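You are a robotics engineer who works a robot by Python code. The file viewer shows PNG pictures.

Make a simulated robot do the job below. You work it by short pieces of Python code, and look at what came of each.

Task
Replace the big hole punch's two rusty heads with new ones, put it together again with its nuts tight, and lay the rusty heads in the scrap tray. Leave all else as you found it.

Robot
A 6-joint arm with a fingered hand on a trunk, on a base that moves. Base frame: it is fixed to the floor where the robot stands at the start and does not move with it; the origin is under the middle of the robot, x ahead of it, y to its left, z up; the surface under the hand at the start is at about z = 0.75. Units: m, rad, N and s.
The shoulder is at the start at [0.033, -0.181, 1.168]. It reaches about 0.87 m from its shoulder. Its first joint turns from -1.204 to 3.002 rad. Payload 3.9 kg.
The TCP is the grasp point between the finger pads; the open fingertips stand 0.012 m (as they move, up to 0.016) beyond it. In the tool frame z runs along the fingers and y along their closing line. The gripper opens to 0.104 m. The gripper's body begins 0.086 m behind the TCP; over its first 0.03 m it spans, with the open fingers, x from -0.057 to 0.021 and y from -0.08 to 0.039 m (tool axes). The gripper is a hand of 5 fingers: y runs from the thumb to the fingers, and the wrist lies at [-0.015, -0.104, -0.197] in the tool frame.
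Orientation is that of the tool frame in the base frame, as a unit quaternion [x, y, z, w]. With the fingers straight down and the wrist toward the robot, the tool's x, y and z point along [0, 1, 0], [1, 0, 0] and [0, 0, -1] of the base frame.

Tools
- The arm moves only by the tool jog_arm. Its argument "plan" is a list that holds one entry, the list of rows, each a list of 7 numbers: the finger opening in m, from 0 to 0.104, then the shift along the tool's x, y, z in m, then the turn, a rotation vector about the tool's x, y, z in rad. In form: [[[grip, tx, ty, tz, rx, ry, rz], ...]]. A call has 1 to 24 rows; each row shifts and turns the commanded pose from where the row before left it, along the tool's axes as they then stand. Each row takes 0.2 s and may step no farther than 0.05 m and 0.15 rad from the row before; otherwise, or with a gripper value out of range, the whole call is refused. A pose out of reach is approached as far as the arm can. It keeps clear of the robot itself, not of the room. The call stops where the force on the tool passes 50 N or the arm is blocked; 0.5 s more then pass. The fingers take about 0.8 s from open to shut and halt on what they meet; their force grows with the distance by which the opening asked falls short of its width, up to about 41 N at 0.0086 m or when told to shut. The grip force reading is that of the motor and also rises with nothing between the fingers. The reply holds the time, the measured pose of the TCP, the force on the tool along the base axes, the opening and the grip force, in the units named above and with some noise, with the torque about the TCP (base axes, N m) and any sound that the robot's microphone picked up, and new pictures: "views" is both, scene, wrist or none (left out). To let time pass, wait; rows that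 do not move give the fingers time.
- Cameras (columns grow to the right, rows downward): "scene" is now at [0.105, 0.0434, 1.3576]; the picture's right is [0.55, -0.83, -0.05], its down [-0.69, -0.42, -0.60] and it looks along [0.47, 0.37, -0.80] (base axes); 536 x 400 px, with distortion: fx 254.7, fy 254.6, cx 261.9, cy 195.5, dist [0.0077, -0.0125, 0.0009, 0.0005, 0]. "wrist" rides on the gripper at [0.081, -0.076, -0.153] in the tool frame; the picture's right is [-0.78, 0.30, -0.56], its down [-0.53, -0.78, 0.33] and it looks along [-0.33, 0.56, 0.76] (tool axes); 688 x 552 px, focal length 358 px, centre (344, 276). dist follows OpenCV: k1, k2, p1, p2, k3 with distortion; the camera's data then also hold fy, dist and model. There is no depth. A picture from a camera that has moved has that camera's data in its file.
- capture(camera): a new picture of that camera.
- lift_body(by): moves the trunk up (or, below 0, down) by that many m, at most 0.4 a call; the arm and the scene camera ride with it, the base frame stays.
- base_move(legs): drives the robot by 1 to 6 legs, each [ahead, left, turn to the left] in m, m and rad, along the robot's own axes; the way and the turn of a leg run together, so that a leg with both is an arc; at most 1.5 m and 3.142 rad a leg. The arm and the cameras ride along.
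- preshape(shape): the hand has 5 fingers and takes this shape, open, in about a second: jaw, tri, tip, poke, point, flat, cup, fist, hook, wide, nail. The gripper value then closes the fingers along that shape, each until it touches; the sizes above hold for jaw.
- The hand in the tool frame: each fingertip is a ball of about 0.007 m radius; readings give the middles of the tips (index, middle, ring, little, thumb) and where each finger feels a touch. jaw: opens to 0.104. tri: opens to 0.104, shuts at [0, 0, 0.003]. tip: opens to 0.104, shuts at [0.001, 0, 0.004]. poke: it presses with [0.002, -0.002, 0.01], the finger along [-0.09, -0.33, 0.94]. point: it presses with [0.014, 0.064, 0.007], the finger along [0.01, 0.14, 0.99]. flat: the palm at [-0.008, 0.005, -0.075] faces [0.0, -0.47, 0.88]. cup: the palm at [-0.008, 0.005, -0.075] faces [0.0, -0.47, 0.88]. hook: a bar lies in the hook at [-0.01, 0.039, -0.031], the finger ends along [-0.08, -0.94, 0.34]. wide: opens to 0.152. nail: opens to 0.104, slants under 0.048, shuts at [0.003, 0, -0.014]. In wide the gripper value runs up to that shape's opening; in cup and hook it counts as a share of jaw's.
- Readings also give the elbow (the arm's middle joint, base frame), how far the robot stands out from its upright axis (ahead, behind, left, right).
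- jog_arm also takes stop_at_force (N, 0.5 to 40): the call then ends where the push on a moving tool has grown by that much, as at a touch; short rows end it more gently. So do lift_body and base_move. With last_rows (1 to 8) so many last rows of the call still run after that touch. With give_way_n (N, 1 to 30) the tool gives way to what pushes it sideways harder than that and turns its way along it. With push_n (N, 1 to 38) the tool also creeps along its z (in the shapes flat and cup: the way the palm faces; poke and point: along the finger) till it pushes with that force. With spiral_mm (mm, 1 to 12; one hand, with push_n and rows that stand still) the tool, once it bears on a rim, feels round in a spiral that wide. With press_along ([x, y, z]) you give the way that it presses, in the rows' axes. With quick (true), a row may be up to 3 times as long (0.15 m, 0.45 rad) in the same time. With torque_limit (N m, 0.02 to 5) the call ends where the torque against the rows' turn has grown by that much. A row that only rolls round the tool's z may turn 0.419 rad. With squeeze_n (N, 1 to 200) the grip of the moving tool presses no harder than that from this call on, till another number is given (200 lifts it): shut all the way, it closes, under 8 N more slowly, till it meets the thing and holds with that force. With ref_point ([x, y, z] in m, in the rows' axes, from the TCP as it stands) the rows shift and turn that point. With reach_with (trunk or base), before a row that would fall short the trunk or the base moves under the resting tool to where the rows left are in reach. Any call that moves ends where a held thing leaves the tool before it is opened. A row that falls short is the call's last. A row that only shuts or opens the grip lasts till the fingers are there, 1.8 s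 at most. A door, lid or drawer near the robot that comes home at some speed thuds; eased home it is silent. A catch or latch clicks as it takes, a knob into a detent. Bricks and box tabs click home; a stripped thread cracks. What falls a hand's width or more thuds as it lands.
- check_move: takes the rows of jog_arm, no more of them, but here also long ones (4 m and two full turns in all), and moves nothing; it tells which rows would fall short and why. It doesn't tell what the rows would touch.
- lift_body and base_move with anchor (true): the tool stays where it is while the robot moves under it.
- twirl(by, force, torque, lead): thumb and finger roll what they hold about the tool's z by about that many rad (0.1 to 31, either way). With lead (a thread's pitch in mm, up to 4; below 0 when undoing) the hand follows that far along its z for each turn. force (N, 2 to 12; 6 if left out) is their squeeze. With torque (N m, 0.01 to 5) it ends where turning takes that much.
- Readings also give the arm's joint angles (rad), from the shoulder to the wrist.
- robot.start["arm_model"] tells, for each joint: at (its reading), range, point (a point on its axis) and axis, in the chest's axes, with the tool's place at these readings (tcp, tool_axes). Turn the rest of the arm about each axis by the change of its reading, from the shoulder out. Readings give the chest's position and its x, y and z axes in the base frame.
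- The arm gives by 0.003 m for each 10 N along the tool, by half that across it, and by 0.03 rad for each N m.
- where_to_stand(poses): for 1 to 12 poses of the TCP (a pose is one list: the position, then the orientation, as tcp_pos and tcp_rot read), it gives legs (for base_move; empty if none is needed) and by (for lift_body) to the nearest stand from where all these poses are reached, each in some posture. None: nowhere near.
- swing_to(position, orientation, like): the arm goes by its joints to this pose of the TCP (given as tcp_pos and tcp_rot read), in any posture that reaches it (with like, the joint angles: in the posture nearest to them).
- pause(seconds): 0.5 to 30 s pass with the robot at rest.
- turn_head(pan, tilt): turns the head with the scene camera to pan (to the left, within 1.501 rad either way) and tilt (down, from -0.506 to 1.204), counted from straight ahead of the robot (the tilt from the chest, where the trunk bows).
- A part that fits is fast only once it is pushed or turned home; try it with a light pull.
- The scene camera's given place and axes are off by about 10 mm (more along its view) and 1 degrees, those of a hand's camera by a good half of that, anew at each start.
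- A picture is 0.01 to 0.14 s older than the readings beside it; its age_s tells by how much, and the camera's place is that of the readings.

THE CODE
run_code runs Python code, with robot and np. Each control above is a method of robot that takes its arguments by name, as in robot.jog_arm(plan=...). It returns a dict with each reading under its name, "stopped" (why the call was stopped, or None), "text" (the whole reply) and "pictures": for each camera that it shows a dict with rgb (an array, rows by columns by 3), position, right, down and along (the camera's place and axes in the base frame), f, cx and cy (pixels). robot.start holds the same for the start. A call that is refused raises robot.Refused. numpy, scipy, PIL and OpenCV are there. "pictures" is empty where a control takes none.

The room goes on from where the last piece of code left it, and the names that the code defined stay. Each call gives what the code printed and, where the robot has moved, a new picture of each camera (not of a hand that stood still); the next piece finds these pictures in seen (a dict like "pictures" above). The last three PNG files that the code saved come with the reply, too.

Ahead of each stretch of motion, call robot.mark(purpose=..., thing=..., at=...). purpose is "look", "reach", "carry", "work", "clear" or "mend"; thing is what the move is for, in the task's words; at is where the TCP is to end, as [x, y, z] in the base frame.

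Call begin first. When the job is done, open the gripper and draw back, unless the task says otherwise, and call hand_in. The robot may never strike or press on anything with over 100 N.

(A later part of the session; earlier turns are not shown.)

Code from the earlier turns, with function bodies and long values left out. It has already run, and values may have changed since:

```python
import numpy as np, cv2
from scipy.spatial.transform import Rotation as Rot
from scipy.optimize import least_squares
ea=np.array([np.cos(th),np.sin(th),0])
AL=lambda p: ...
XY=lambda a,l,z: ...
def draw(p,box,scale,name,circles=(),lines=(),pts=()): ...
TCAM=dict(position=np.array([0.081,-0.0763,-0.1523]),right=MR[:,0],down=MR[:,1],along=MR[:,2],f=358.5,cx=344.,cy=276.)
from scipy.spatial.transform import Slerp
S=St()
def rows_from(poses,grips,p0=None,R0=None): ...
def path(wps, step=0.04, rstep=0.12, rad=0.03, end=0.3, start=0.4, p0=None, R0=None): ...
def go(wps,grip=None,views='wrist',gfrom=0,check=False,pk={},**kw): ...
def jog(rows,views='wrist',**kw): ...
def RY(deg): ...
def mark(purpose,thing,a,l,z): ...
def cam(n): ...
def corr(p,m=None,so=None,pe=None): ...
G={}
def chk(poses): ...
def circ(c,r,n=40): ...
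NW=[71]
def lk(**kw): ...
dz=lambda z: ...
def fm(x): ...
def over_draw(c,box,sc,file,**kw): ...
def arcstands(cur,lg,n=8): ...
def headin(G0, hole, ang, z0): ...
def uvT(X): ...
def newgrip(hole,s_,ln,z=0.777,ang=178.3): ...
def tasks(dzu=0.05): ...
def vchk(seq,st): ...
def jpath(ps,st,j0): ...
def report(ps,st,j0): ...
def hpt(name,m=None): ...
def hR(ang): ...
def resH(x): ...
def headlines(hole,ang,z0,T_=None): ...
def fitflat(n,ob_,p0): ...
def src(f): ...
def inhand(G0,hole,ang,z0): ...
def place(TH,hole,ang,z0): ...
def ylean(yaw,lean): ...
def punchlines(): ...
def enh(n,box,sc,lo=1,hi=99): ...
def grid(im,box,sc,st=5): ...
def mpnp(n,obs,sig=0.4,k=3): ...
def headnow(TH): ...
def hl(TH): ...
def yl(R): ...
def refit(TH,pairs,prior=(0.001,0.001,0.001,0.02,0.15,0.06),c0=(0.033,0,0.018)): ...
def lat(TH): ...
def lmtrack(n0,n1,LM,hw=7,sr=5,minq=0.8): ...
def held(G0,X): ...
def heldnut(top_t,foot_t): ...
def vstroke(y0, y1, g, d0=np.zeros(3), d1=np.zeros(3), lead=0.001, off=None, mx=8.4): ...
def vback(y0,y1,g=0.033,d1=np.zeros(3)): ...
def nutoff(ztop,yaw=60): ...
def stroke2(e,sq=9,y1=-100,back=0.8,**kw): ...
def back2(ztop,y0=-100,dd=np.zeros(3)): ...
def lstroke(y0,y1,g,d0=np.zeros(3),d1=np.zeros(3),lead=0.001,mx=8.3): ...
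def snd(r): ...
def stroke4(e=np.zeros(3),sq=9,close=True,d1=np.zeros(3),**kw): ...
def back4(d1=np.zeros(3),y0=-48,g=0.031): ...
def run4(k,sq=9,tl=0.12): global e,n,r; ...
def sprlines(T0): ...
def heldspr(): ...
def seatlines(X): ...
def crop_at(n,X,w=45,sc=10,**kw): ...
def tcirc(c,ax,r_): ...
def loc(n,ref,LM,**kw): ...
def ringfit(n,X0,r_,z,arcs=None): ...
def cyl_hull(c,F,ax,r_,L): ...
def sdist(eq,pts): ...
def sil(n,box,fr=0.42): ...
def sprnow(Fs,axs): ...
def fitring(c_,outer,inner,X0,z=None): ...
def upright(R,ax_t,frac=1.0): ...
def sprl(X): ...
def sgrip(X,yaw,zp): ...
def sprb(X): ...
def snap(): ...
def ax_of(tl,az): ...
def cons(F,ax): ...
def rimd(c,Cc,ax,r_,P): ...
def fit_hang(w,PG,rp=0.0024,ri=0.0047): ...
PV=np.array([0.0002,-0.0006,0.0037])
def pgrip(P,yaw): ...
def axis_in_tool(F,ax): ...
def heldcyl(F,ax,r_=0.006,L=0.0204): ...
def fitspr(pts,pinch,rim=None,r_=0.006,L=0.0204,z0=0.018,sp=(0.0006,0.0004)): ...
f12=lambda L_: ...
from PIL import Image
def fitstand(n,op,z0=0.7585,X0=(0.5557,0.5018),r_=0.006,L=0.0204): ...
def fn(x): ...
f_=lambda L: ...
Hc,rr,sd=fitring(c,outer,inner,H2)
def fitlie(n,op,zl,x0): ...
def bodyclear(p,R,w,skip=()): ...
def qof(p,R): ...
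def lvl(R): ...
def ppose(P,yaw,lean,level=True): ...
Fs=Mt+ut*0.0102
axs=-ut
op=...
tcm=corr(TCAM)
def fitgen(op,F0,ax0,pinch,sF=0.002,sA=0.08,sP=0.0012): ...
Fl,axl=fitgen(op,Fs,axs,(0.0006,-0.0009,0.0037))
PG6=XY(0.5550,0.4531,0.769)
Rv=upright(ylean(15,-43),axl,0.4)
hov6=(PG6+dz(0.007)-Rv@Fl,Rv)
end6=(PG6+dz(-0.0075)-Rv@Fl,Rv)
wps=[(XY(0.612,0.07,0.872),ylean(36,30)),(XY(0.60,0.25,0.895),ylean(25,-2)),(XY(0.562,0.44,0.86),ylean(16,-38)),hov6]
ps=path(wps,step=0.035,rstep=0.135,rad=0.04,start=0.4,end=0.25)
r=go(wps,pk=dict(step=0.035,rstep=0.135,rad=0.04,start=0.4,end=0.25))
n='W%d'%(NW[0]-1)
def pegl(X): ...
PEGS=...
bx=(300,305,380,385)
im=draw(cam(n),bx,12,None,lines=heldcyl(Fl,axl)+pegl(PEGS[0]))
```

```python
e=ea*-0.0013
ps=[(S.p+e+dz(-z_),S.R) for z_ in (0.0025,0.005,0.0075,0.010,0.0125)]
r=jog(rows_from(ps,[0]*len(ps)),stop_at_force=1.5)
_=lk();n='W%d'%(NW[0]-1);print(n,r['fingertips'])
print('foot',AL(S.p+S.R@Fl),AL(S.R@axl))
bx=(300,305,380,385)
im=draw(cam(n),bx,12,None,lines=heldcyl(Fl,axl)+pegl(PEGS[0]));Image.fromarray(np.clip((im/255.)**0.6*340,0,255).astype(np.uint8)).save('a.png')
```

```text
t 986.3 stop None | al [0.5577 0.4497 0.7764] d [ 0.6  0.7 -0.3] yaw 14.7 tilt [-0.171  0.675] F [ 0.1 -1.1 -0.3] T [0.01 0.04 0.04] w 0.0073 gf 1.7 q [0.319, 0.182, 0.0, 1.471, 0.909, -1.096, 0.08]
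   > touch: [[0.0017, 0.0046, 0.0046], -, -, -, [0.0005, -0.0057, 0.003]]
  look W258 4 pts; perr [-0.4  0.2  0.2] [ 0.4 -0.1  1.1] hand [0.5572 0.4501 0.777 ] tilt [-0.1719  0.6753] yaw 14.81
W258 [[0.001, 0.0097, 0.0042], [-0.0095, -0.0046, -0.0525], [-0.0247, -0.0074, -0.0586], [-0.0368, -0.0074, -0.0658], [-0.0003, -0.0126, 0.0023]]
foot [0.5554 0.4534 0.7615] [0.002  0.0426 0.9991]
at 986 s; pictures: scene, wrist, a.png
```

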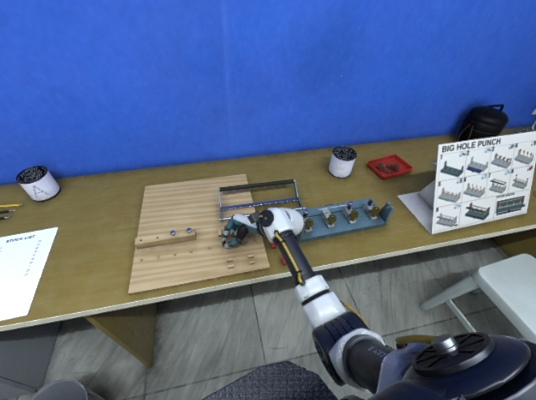

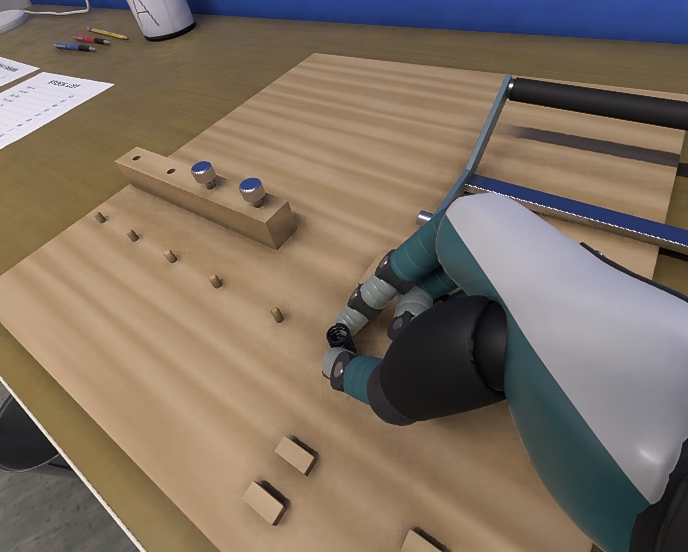

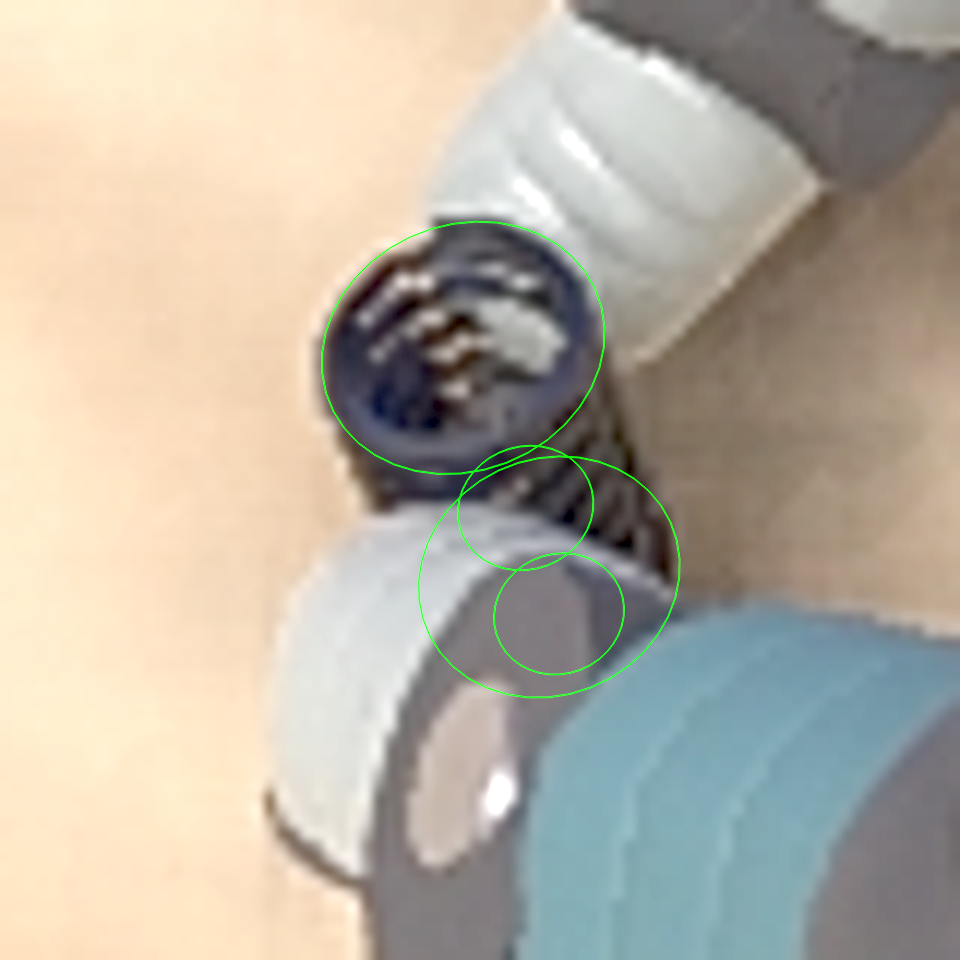

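```python
r=jog([[0.024,0,0,0,0,0,0]])
_=lk();n='W%d'%(NW[0]-1);print(n,r['fingertips'])
bx=(300,305,380,385)
im=draw(cam(n),bx,12,None,lines=sprb(PEGS[0]));Image.fromarray(np.clip((im/255.)**0.6*340,0,255).astype(np.uint8)).save('a.png')
```

```text
t 987.6 stop None | al [0.5576 0.4497 0.7765] d [ 0.5  0.5 -0.4] yaw 14.7 tilt [-0.171  0.675] F [ 0.2 -0.1 -0.5] T [-0.   -0.01  0.04] w 0.026 gf 0.0 q [0.319, 0.182, 0.0, 1.471, 0.909, -1.096, 0.08]
   > mean force: [0.15, -0.03, -0.09]
  look W259 4 pts; perr [-0.5  0.2  0.2] [ 0.3 -0.1  1. ] hand [0.5571 0.4501 0.777 ] tilt [-0.1719  0.6752] yaw 14.80
W259 [[0.0001, 0.019, 0.0042], [-0.0076, -0.0044, -0.0485], [-0.0259, -0.0068, -0.0558], [-0.0368, -0.008, -0.0616], [-0.0002, -0.0204, 0.0027]]
at 988 s; pictures: scene, wrist, a.png
```

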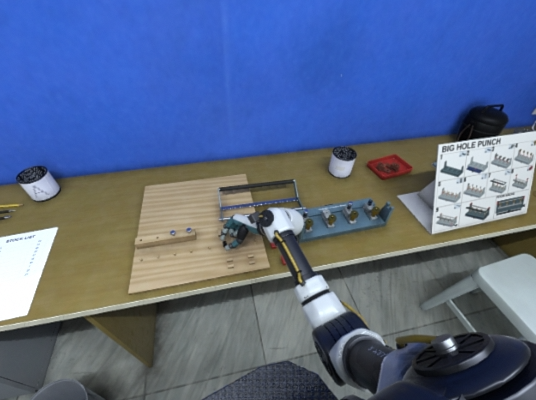

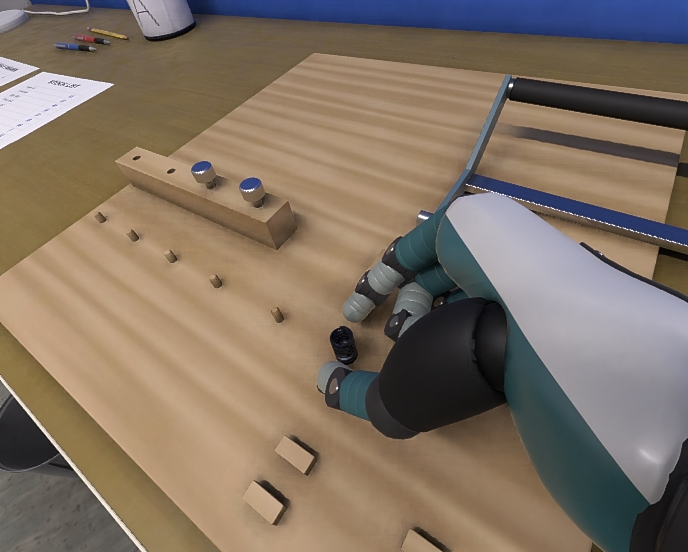

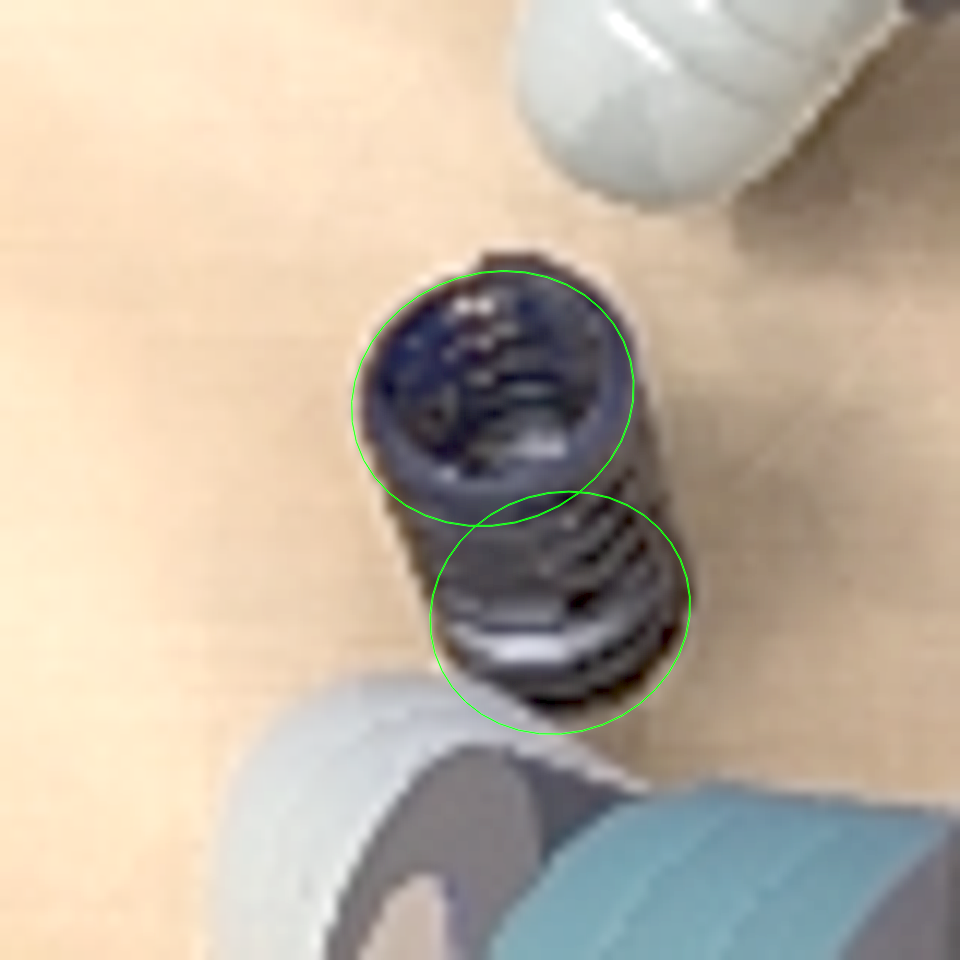

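```python
op=np.array([(362,400),(375,340),(420,292),(490,262),(560,262),(615,305),(640,370),(662,460),(688,570),(685,630),(640,680),(570,708),(430,610),(400,530),(375,460)])/12+[300,305]
Xs2=fitstand('W259',op,X0=(0.5557,0.4533))
tp=sgrip(Xs2,45,0.7730)
Pw=Xs2*[1,1,0]+dz(0.7735)
sl=Slerp([0,1],Rot.from_matrix([S.R,tp[1]]));P0w=S.p+S.R@PV;P1w=tp[0]+tp[1]@PV
ts=np.cumsum([0.4,0.8,1,1,1,1,1,1,0.7,0.35]);ts/=ts[-1]
ps=[(P0w*(1-t)+P1w*t+dz(0.002*np.sin(np.pi*t))-sl(t).as_matrix()@PV,sl(t).as_matrix()) for t in ts]
print(chk(ps)['text'][:100]);print([qof(*p_)[0] for p_ in ps[::3]])
mark('reach','spring of head 2',*AL(tp[0]))
r=jog(rows_from(ps,[0.024]*len(ps)))
_=lk();n='W%d'%(NW[0]-1);print(n,r['fingertips'])
print('in tool',(S.R.T@(Xs2*[1,1,0]+dz(0.7725)-S.p)*1000).round(1))
bx=(300,305,380,385)
im=draw(cam(n),bx,12,None,lines=sprb(Xs2));Image.fromarray(np.clip((im/255.)**0.6*340,0,255).astype(np.uint8)).save('a.png')
```

```text
stand [0.5558 0.4533] res 0.26 -0.27
every row is in reach
fingertips at the last pose, as now bent (base frame): [[0.439, 0.591, 0.774],
[array([ 0.33,  0.18,  1.46,  0.89, -1.11,  0.05]), array([ 0.36,  0.11,  1.5 ,  0.7 , -1.2 , -0.15]), array([ 0.37,  0.02,  1.54,  0.48, -1.27, -0.39]), array([ 0.37, -0.06,  1.55,  0.32, -1.28, -0.57])]
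t 990.2 stop None | al [0.5559 0.4532 0.7758] d [ 0.3 -0.1  0.7] yaw 45.4 tilt [0.034 0.037] F [-0.2  0.4 -0.4] T [-0.02  0.03 -0.03] w 0.026 gf 0.1 q [0.368, -0.059, 0.0, 1.562, 0.316, -1.299, -0.574]
  look W260 2 pts; perr [0. 0. 0.] [0. 0. 0.] hand [0.5558 0.4536 0.7766] tilt [0.0338 0.0371] yaw 45.43
W260 [[0.0001, 0.019, 0.0042], [-0.0074, -0.004, -0.0467], [-0.0259, -0.0068, -0.0558], [-0.0368, -0.008, -0.0616], [-0.0002, -0.0204, 0.0027]]
in tool [-0.1 -0.4  4.1]
at 990 s; pictures: scene, wrist, a.png
```

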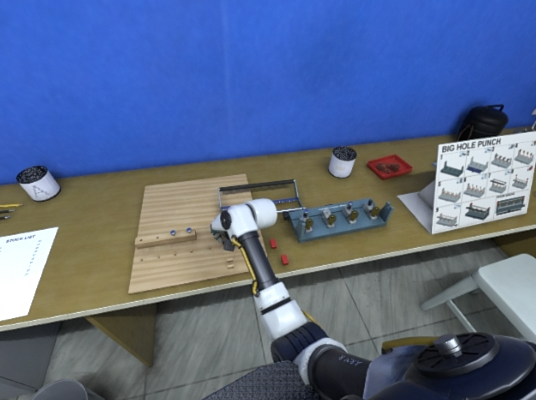

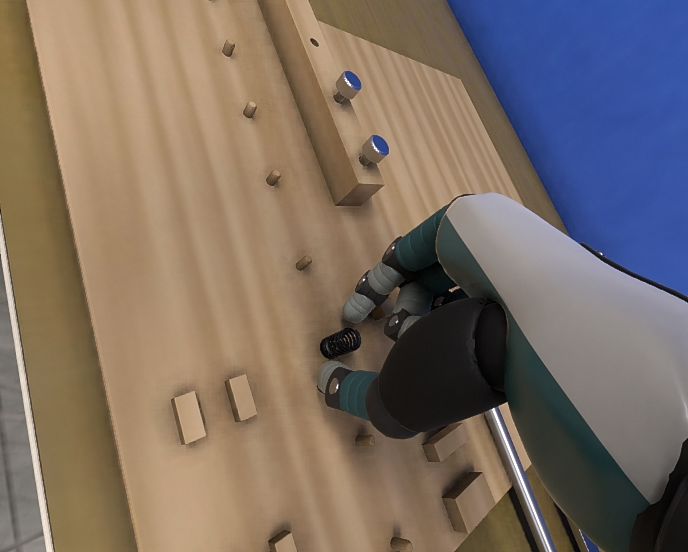

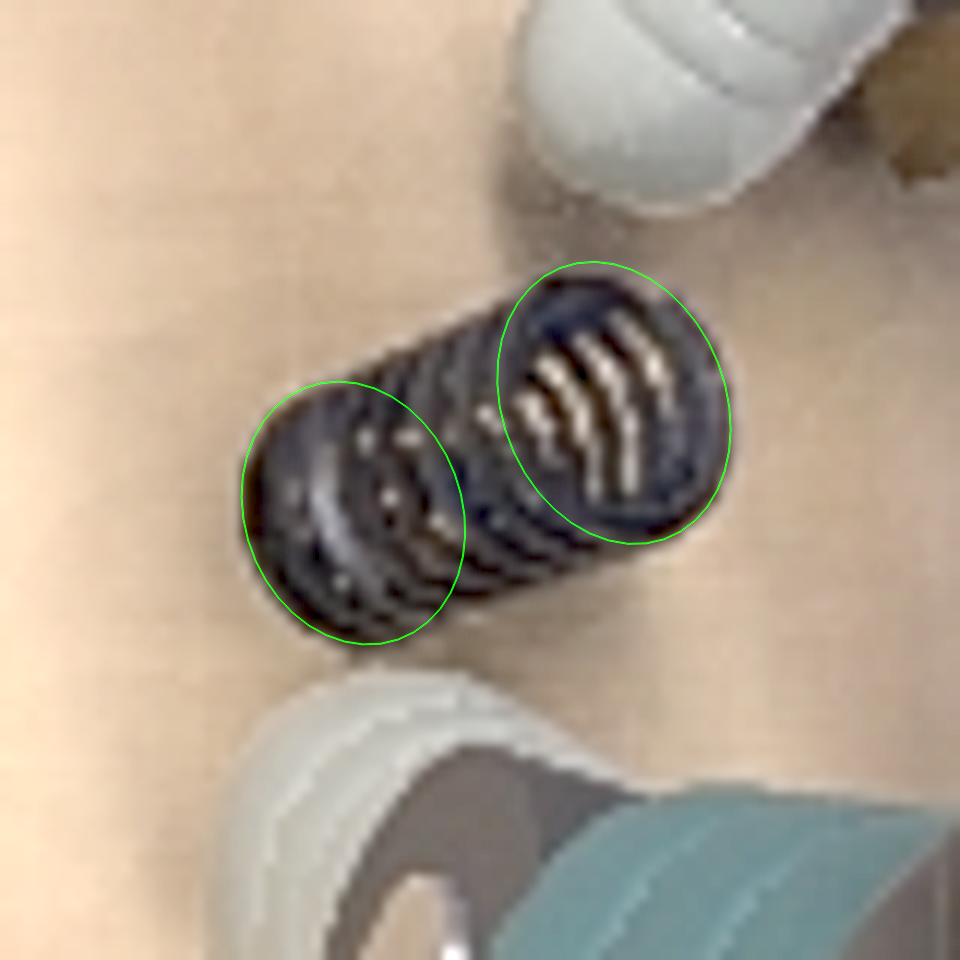

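```python
r=jog([[0,0,0,0,0,0,0]],squeeze_n=2.5)
_=lk();n='W%d'%(NW[0]-1);print(n,r['fingertips'])
bx=(300,305,380,385)
im=draw(cam(n),bx,12,None,lines=sprb(Xs2));Image.fromarray(np.clip((im/255.)**0.6*340,0,255).astype(np.uint8)).save('a.png')
```

```text
t 991.7 stop None | al [0.5558 0.4533 0.7759] d [ 0.3 -0.1  0.6] yaw 45.3 tilt [0.033 0.038] F [ 0.6 -0.   0.2] T [0.03 0.   0.02] w 0.0075 gf 2.8 q [0.368, -0.059, 0.0, 1.562, 0.316, -1.299, -0.572]
   > mean force: [0.02, -0.12, -0.13]
   > touch: [[-0.0001, 0.0071, 0.0045], -, -, -, [0.0016, -0.0054, 0.0036]]
  look W261 2 pts; perr [0. 0. 0.] [0. 0. 0.] hand [0.5557 0.4537 0.7767] tilt [0.0333 0.0377] yaw 45.32
W261 [[0.0014, 0.0121, 0.0037], [-0.0073, -0.0034, -0.0512], [-0.0252, -0.007, -0.0585], [-0.0362, -0.0082, -0.0649], [0.0002, -0.0113, 0.0027]]
at 992 s; pictures: scene, wrist, a.png
```

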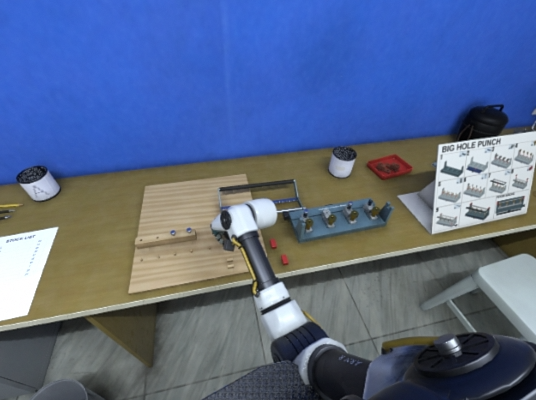

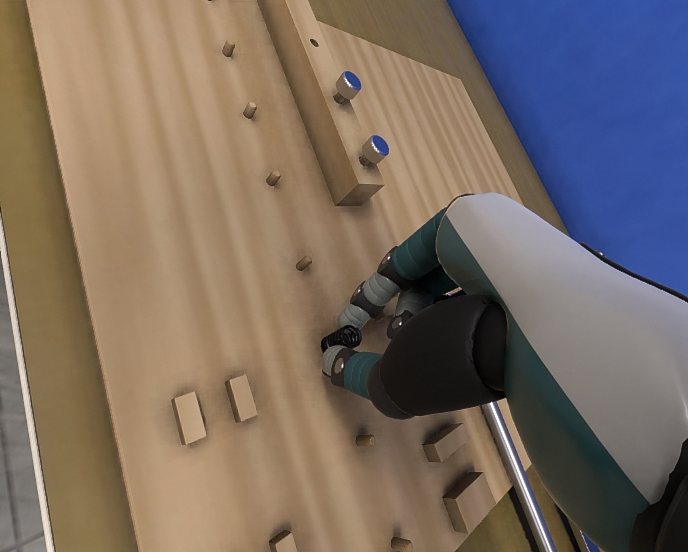

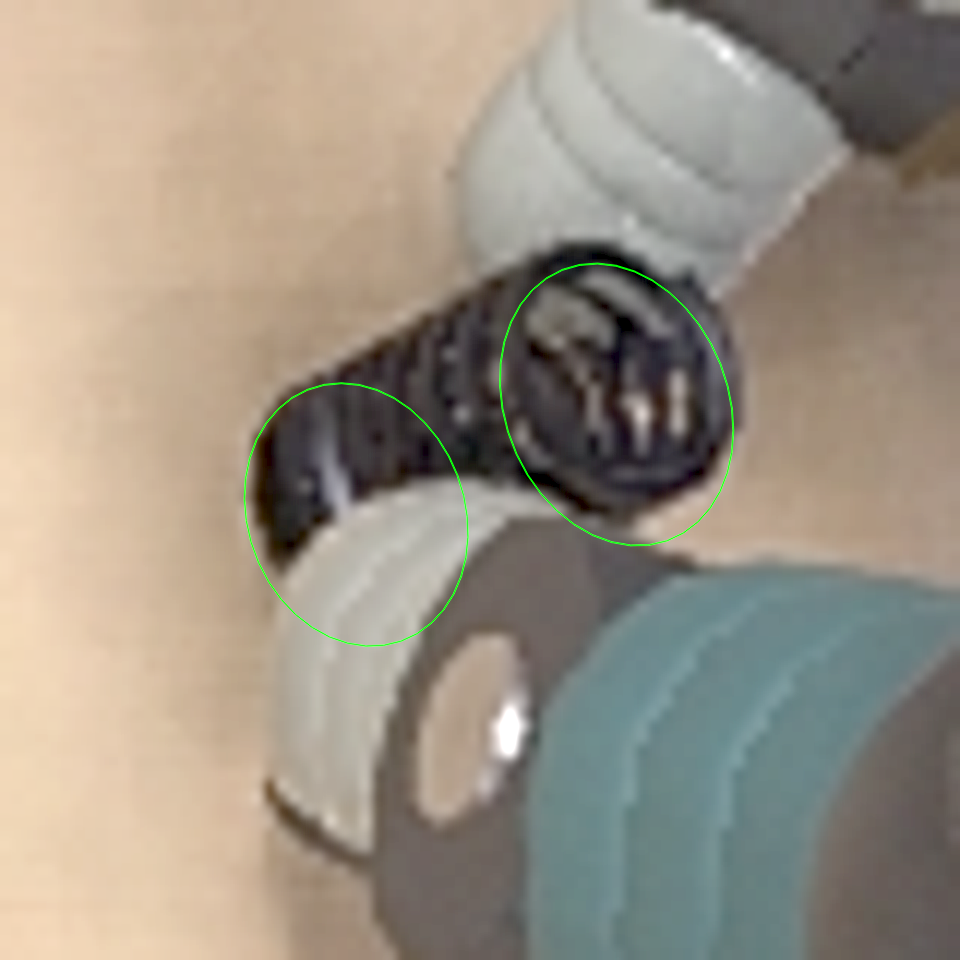

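```python
op=np.array([(275,568),(255,520),(250,460),(272,412),(330,372),(410,328),(490,283),(545,250),(590,240),(640,252),(690,280),(730,330),(744,390),(728,450),(680,492),(620,515)])/12+[300,305]
Fs,axs=fitspr(op,(0.0006,0.0005))
Rt=upright(RY(45),axs);ph=Hc+dz(0.010)-Rt@Fs;print(AL(ph),AL(Rt[:,2]))
wps=[(S.p+dz(0.03),S.R),(XY(0.568,0.42,0.86),RY(45)),(XY(0.585,0.26,0.884),RY(45)),(XY(0.585,0.110,0.880),Rt),(ph,Rt)]
pk=dict(step=0.035,rstep=0.14,rad=0.03,start=0.2,end=0.2)
ps=path(wps,**pk);print(len(ps),[AL(p_)[:3] for p_,_ in ps[:4]]);print(chk(ps)['text'][:60]);print(min(bodyclear(p_,R_,0.008)[0] for p_,R_ in ps[3:]))
mark('carry','spring of head 2',0.5847,0.0996,0.818)
r=go(wps,pk=pk)
_=lk();n='W%d'%(NW[0]-1);print(n, r['fingertips'])
print('foot',AL(S.p+S.R@Fs),AL(S.R@axs))
bx=(295,305,375,385)
im=draw(cam(n),bx,12,None,lines=[circ(Hc,rr[0]),circ(Hc,rr[1])]+heldcyl(Fs,axs));Image.fromarray(np.clip((im/255.)**0.6*340,0,255).astype(np.uint8)).save('a.png')
Image.fromarray(np.array(grid(enh(n,(312,318,372,365),16,0.5,75),(312,318,372,365),16))).save('b.png')
```

```text
foot tool [-0.4 -0.9 17.8] ax [ 0.025  0.105 -0.994] sd [0.3 0.3 0.5 0.7 1. ] res 0.46
[0.5832 0.0984 0.8303] [ 0.0565  0.0913 -0.9942]
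17 [array([0.5557, 0.4537, 0.7835]), array([0.5558, 0.4534, 0.7972]), array([0.5583, 0.4466, 0.8164]), array([0.5633, 0.4327, 0.8396])]
every row is in reach
fingertips at the last pose, as now be
(11.6, 'nut2', 'T')
t 995.6 stop None | al [0.5806 0.0985 0.8288] d [ 1.5 -0.2  1.5] yaw 44.9 tilt [0.058 0.091] F [ 0.5 -0.2 -0.6] T [ 0.01 -0.    0.02] w 0.0089 gf 2.4 q [0.394, 0.85, 0.0, 1.239, 1.368, -1.206, -0.89]
   > touch: [[0.0001, 0.0068, 0.0034], -, -, -, [0.0011, -0.005, 0.0034]]
  look W262 9 pts; perr [ 0.7 -0.2  0.4] [ 0.1 -1.1  0. ] hand [0.582  0.0979 0.8301] tilt [0.0597 0.0917] yaw 44.85
W262 [[0.0014, 0.0121, 0.0037], [-0.0076, -0.0028, -0.052], [-0.0249, -0.0068, -0.0605], [-0.0353, -0.0064, -0.0666], [0.0002, -0.0113, 0.0027]]
foot [0.5827 0.0987 0.8123] [-0.0031 -0.0004  1.    ]
at 996 s; pictures: scene, wrist, a.png, b.png
```

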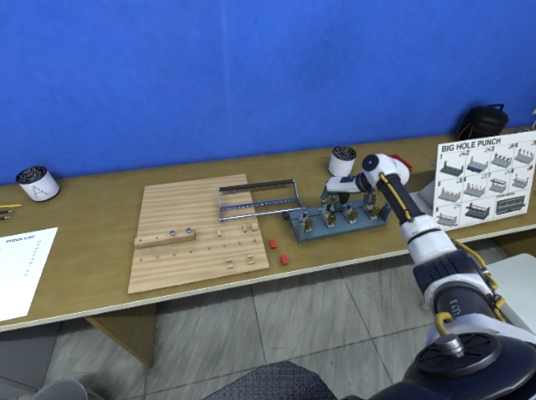

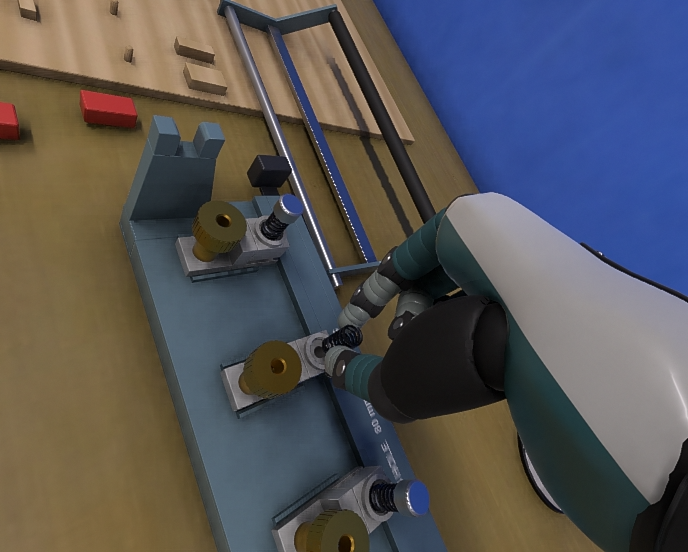

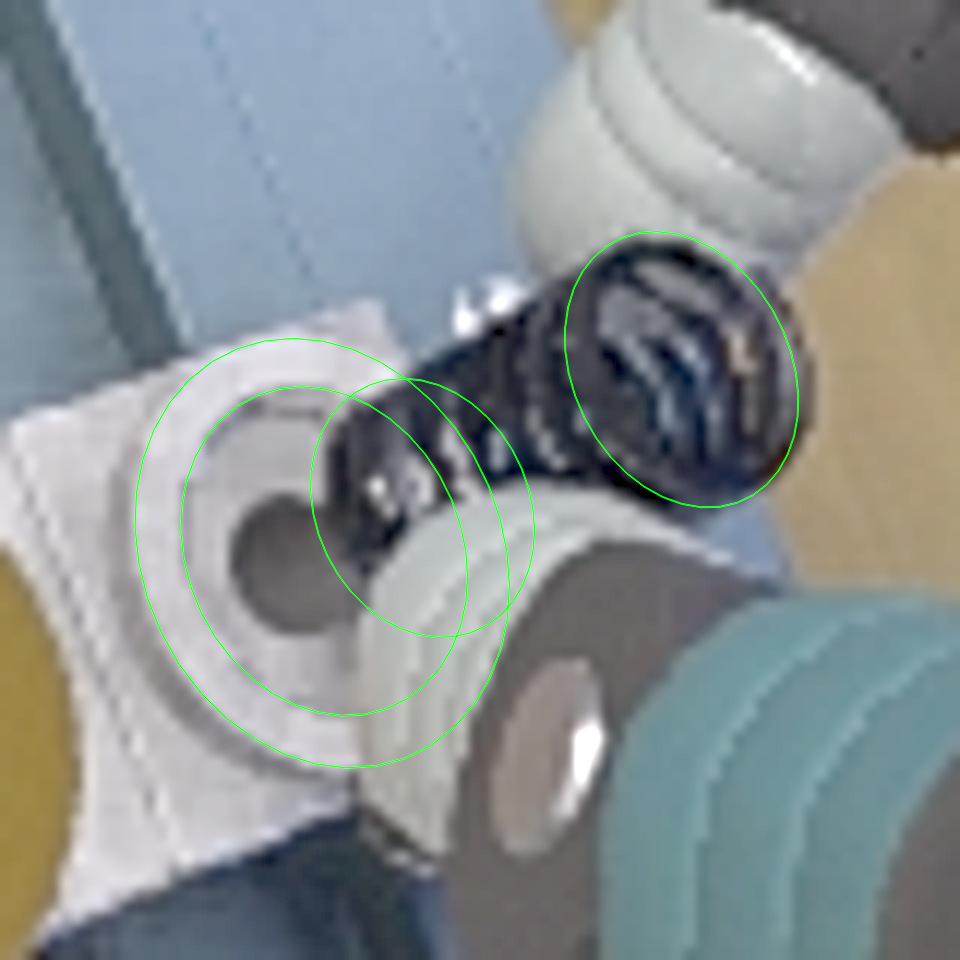

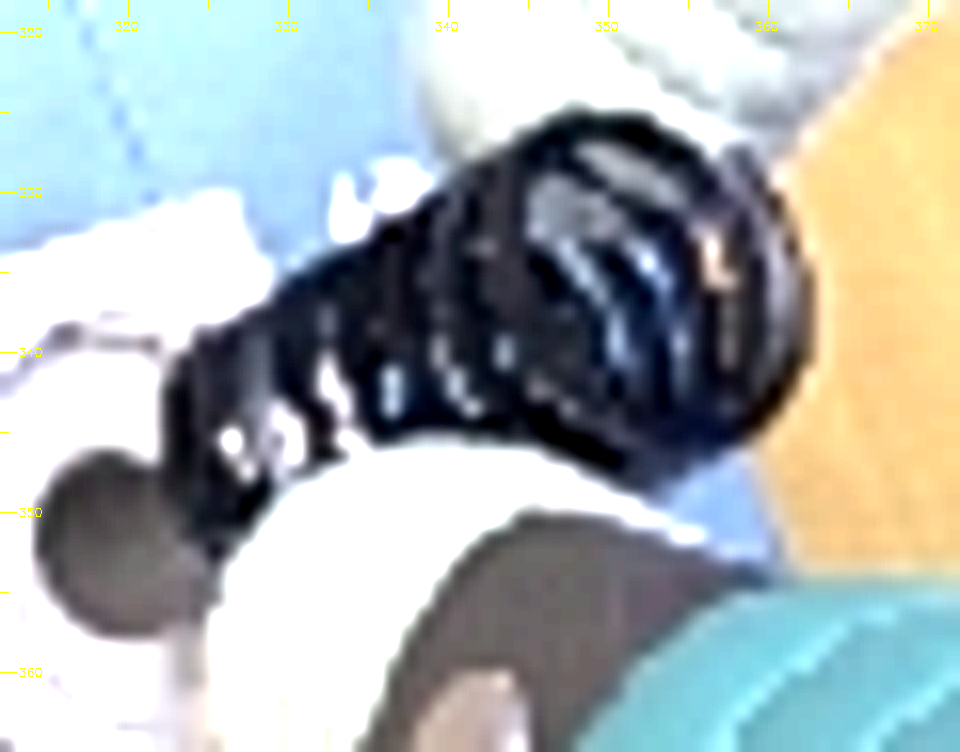

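```python
op=np.array([(205,560),(178,515),(163,455),(163,400),(195,338),(290,280),(370,228),(450,175),(520,132),(585,107),(650,118),(725,145),(775,185),(805,250),(815,320),(800,390),(750,445),(655,490)])/16+[312,318]
for pin_ in [(0.0007,0.0006),(0.0007,0.0002),(0.0002,0.0006)]:
    F,ax=fitspr(op,pin_);print('foot',AL(S.p+S.R@F),AL(S.R@ax))
Fs,axs=fitspr(op,(0.0006,0.0005))
bx=(295,305,375,385)
im=draw(cam('W262'),bx,12,None,lines=heldcyl(Fs,axs));Image.fromarray(np.clip((im/255.)**0.6*340,0,255).astype(np.uint8)).save('a.png')
bx=(300,328,345,375)
Image.fromarray(np.array(grid(enh('W262',bx,20,35,99.5),bx,20))).save('b.png')
```

```text
foot tool [-0.7 -0.9 16.7] ax [ 0.038  0.095 -0.995] sd [0.3 0.3 0.5 0.7 1. ] res 0.34
foot [0.5828 0.0984 0.8134] [-0.0193  0.0028  0.9998]
foot tool [-0.5 -1.1 16.3] ax [ 0.043  0.091 -0.995] sd [0.3 0.3 0.5 0.7 1. ] res 0.35
foot [0.5825 0.0983 0.8138] [-0.026   0.0029  0.9997]
foot tool [-0.7 -0.8 16.9] ax [ 0.036  0.098 -0.995] sd [0.3 0.3 0.5 0.7 1. ] res 0.34
foot [0.5829 0.0984 0.8132] [-0.016   0.0029  0.9999]
foot tool [-0.6 -0.9 16.7] ax [ 0.039  0.095 -0.995] sd [0.3 0.3 0.5 0.7 1. ] res 0.34
at 996 s; pictures: a.png, b.png
```

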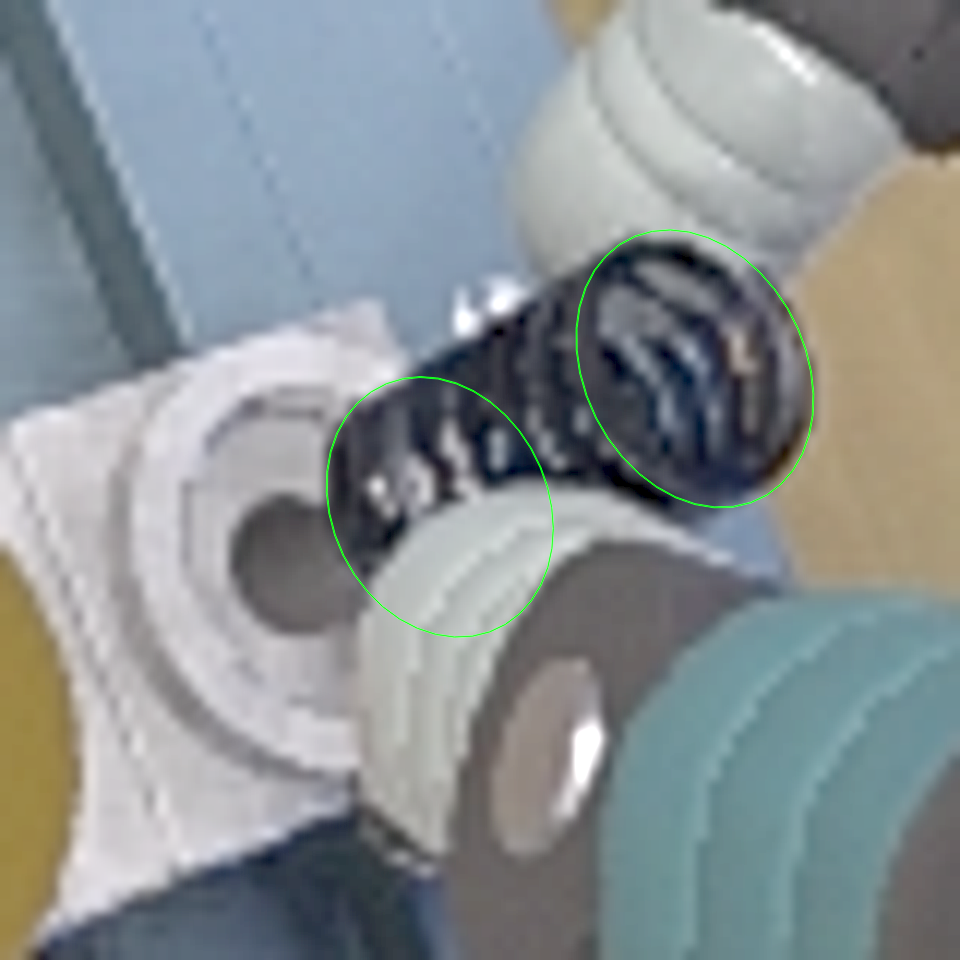

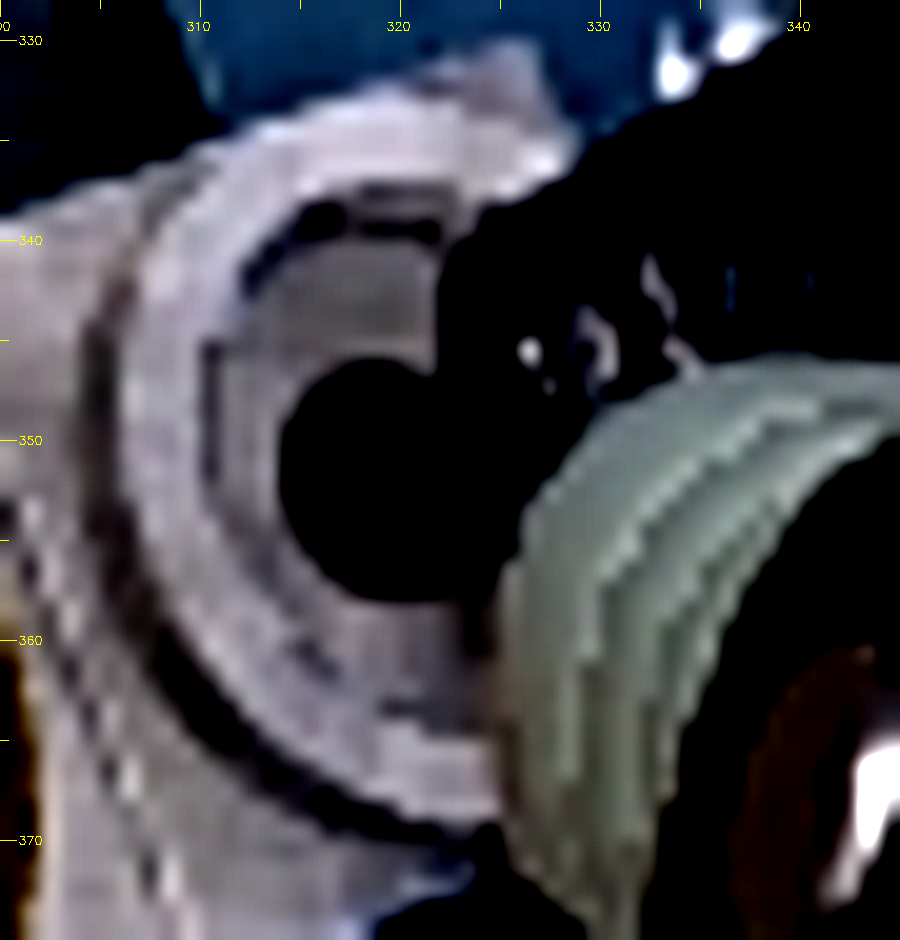

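```python
f_=lambda L:np.array(L)/20+np.array([300,328])
outer=f_([(200,180),(145,260),(120,370),(122,480),(150,590),(210,690),(290,770),(380,812),(460,826)])
inner=f_([(430,185),(350,188),(280,228),(235,295),(200,370),(200,480),(232,575),(290,665),(380,720),(460,742)])
Hc2,rr2,sd=fitring(cam('W262'),outer,inner,Hc);print(AL(Hc2),rr2,sd)
Fs,axs=fitspr(op,(0.0006,0.0007))
Hc=(Hc+Hc2)/2
Fw=S.p+S.R@Fs;e=(Hc-Fw)*[1,1,0];print(AL(Fw),AL(e))
eh=e-ea*0.0005
ps=[(S.p+eh*k+dz(-z_),S.R) for k,z_ in ((0.6,0.003),(1,0.0065),(1,0.0085))]
r=jog(rows_from(ps,[0]*3))
_=lk();n='W%d'%(NW[0]-1);print(n, r['fingertips'])
print('foot',AL(S.p+S.R@Fs),AL(S.R@axs),'seat',AL(Hc))
bx=(300,305,380,385)
im=draw(cam(n),bx,12,None,lines=[circ(Hc,rr[0]),circ(Hc,rr[1])]+heldcyl(Fs,axs));Image.fromarray(np.clip((im/255.)**0.6*340,0,255).astype(np.uint8)).save('a.png')
```

```text
[0.5837 0.0991 0.8025] [0.0105 0.008 ] 0.5905284253672065
foot tool [-0.7 -0.8 16.9] ax [ 0.037  0.097 -0.995] sd [0.3 0.3 0.5 0.7 1. ] res 0.34
[0.5829 0.0984 0.8132] [ 0.0009  0.0008 -0.    ]
t 996.7 stop None | al [0.5814 0.0992 0.8218] d [ 1.1 -1.2  0.1] yaw 44.8 tilt [0.059 0.092] F [ 1.  -0.8 -0.5] T [ 0.01 -0.02  0.  ] w 0.0067 gf 2.0 q [0.4, 0.836, 0.0, 1.218, 1.36, -1.201, -0.908]
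   > touch: [[0.0003, 0.0075, 0.0034], -, -, -, [0.0017, -0.0044, 0.0035]]
  look W263 9 pts; perr [0.3 0.  0.2] [ 0.7 -0.2  1. ] hand [0.5822 0.0985 0.8224] tilt [0.0591 0.0918] yaw 44.90
W263 [[0.0014, 0.0121, 0.0037], [-0.0076, -0.0028, -0.052], [-0.0249, -0.0068, -0.0605], [-0.0353, -0.0064, -0.0666], [-0.0006, -0.0113, 0.0037]]
foot [0.5832 0.099  0.8055] [-0.0164  0.0028  0.9999] seat [0.5838 0.0991 0.8025]
at 997 s; pictures: scene, wrist, a.png
```

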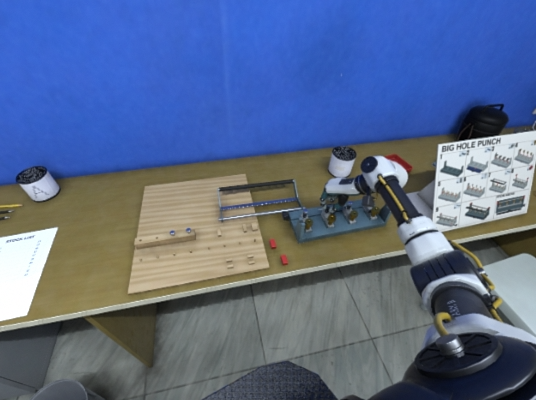

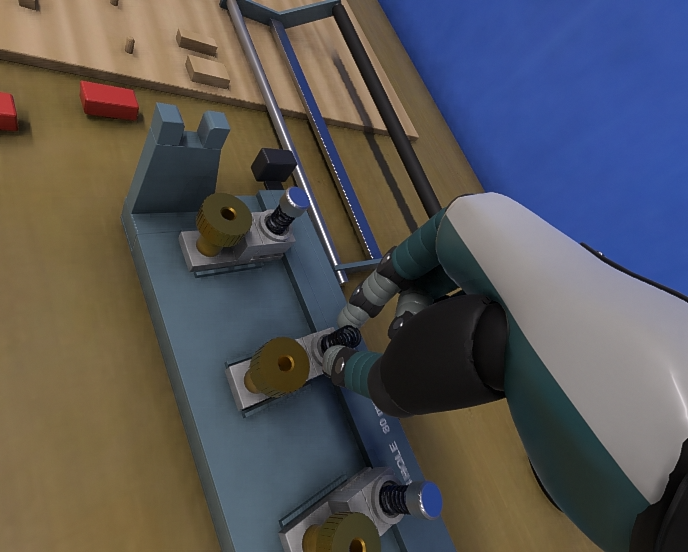

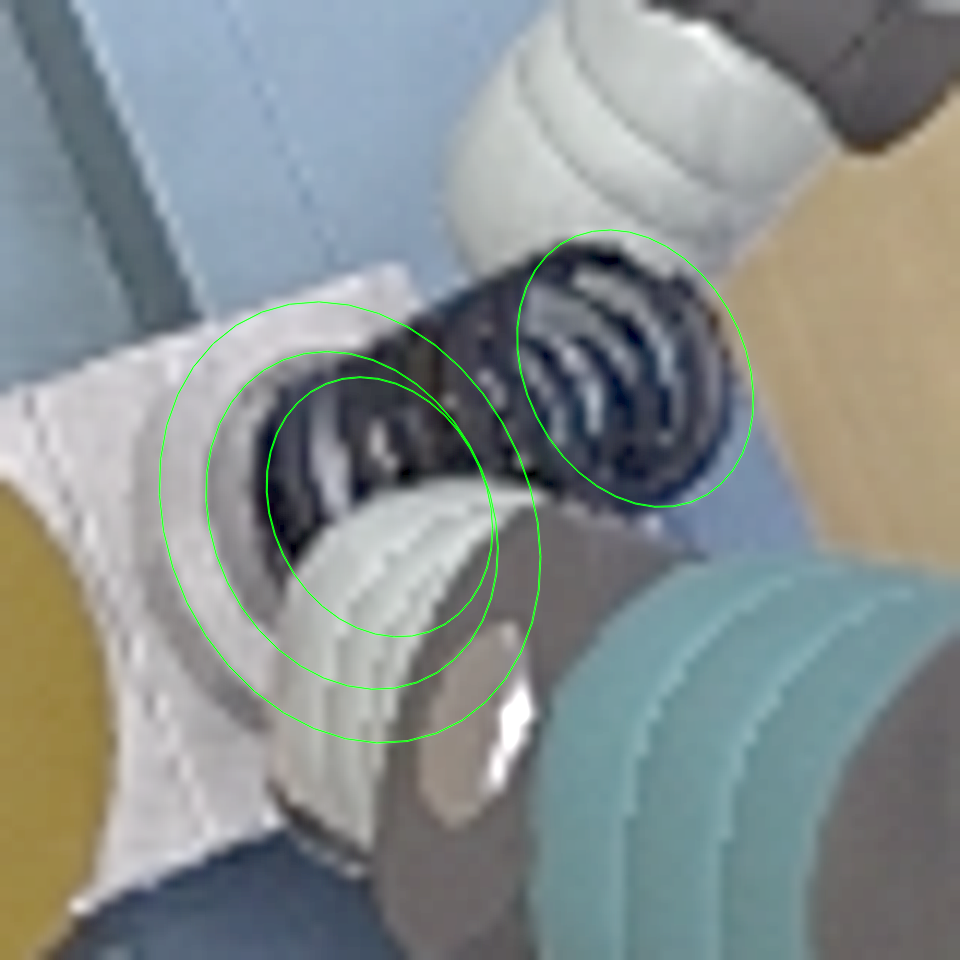

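```python
Image.fromarray(np.array(grid(enh('W263',(312,318,372,365),16,0.5,75),(312,318,372,365),16))).save('b.png')
n=snap();Image.fromarray(np.array(grid(enh(n,(312,318,372,365),16,0.5,75),(312,318,372,365),16))).save('a.png');print(n)
```

```text
W264
at 997 s; pictures: b.png, a.png
```

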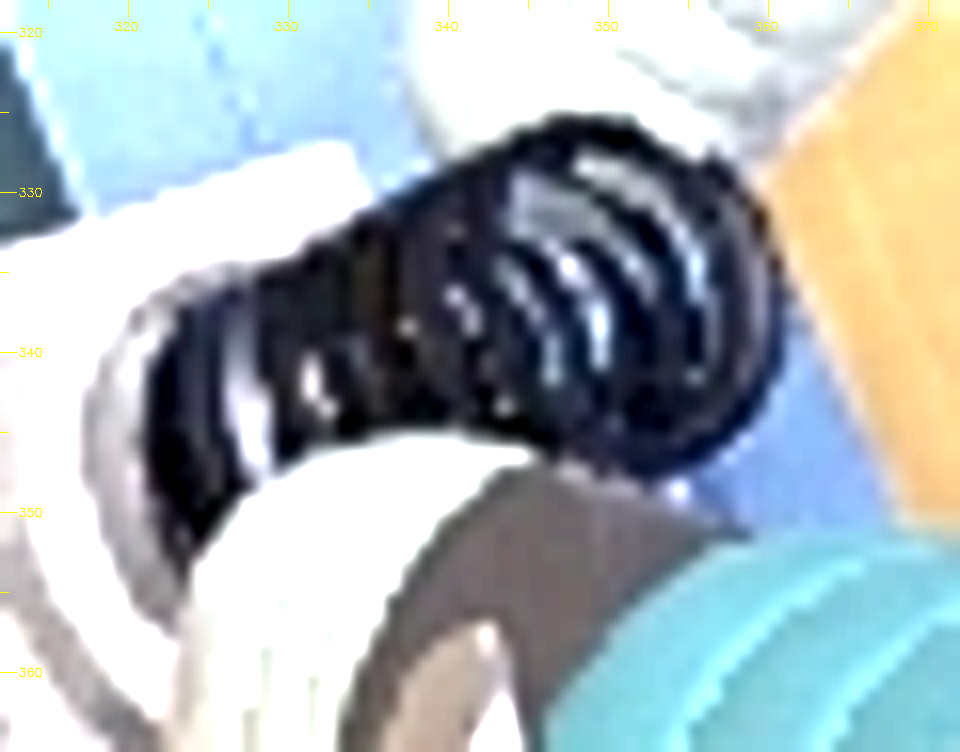

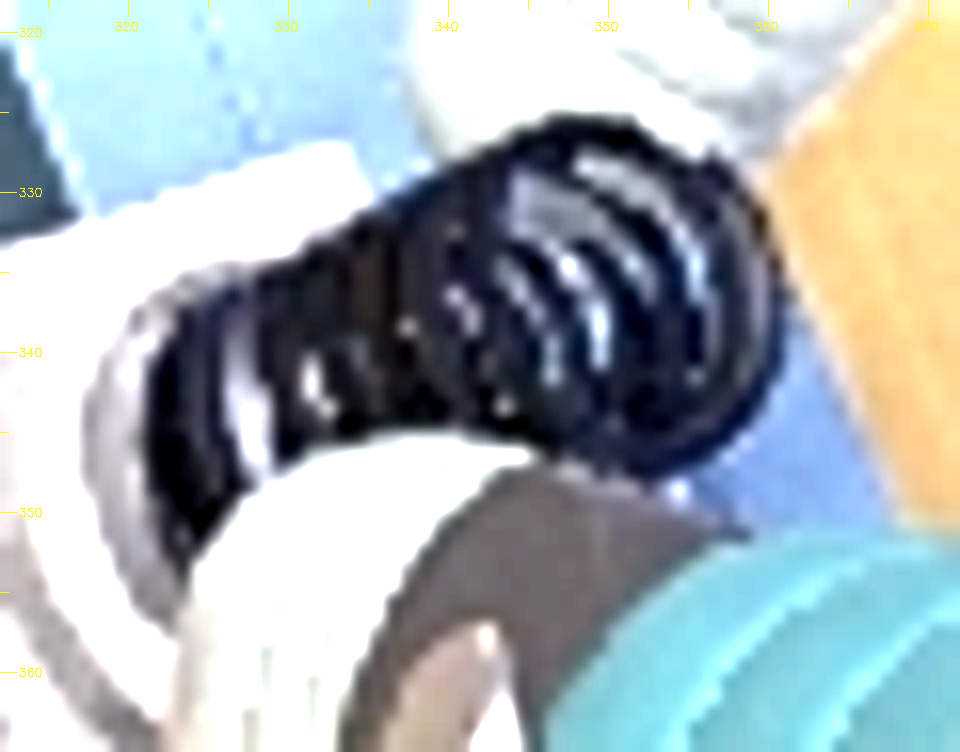

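```python
op=np.array([(188,565),(160,510),(145,440),(150,370),(178,318),(250,275),(330,235),(410,190),(490,145),(550,118),(600,113),(650,128),(715,160),(758,205),(783,275),(785,340),(765,400),(720,452),(660,476)])/16+[312,318]
for pin_ in [(0.0008,0.0012),(0.0008,0.0007),(0.0015,0.0012)]:
    F,ax=fitspr(op,pin_);print('foot',AL(S.p+S.R@F),AL(S.R@ax))
Fs,axs=fitspr(op,(0.0009,0.0011))
print('foot',AL(S.p+S.R@Fs),AL(S.R@axs),'seat',AL(Hc))
bx=(300,305,380,385)
im=draw(cam('W263'),bx,12,None,lines=heldcyl(Fs,axs));Image.fromarray(np.clip((im/255.)**0.6*340,0,255).astype(np.uint8)).save('a.png')
```

```text
foot tool [-0.6  0.  18.6] ax [ 0.028  0.064 -0.998] sd [0.3 0.3 0.6 0.7 0.8] res 0.29
foot [0.5838 0.0998 0.8038] [-0.0335 -0.0273  0.9991]
foot tool [-0.4 -0.2 18.1] ax [ 0.033  0.058 -0.998] sd [0.3 0.3 0.6 0.7 0.8] res 0.3
foot [0.5834 0.0998 0.8044] [-0.0412 -0.0271  0.9988]
foot tool [-0.5 -0.1 18.3] ax [ 0.031  0.061 -0.998] sd [0.3 0.3 0.6 0.7 0.8] res 0.29
foot [0.5836 0.0998 0.8041] [-0.0378 -0.0269  0.9989]
foot tool [-0.5 -0.  18.5] ax [ 0.029  0.062 -0.998] sd [0.3 0.3 0.5 0.7 0.8] res 0.29
foot [0.5837 0.0998 0.804 ] [-0.0356 -0.0272  0.999 ] seat [0.5838 0.0991 0.8025]
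at 997 s; pictures: a.png
```

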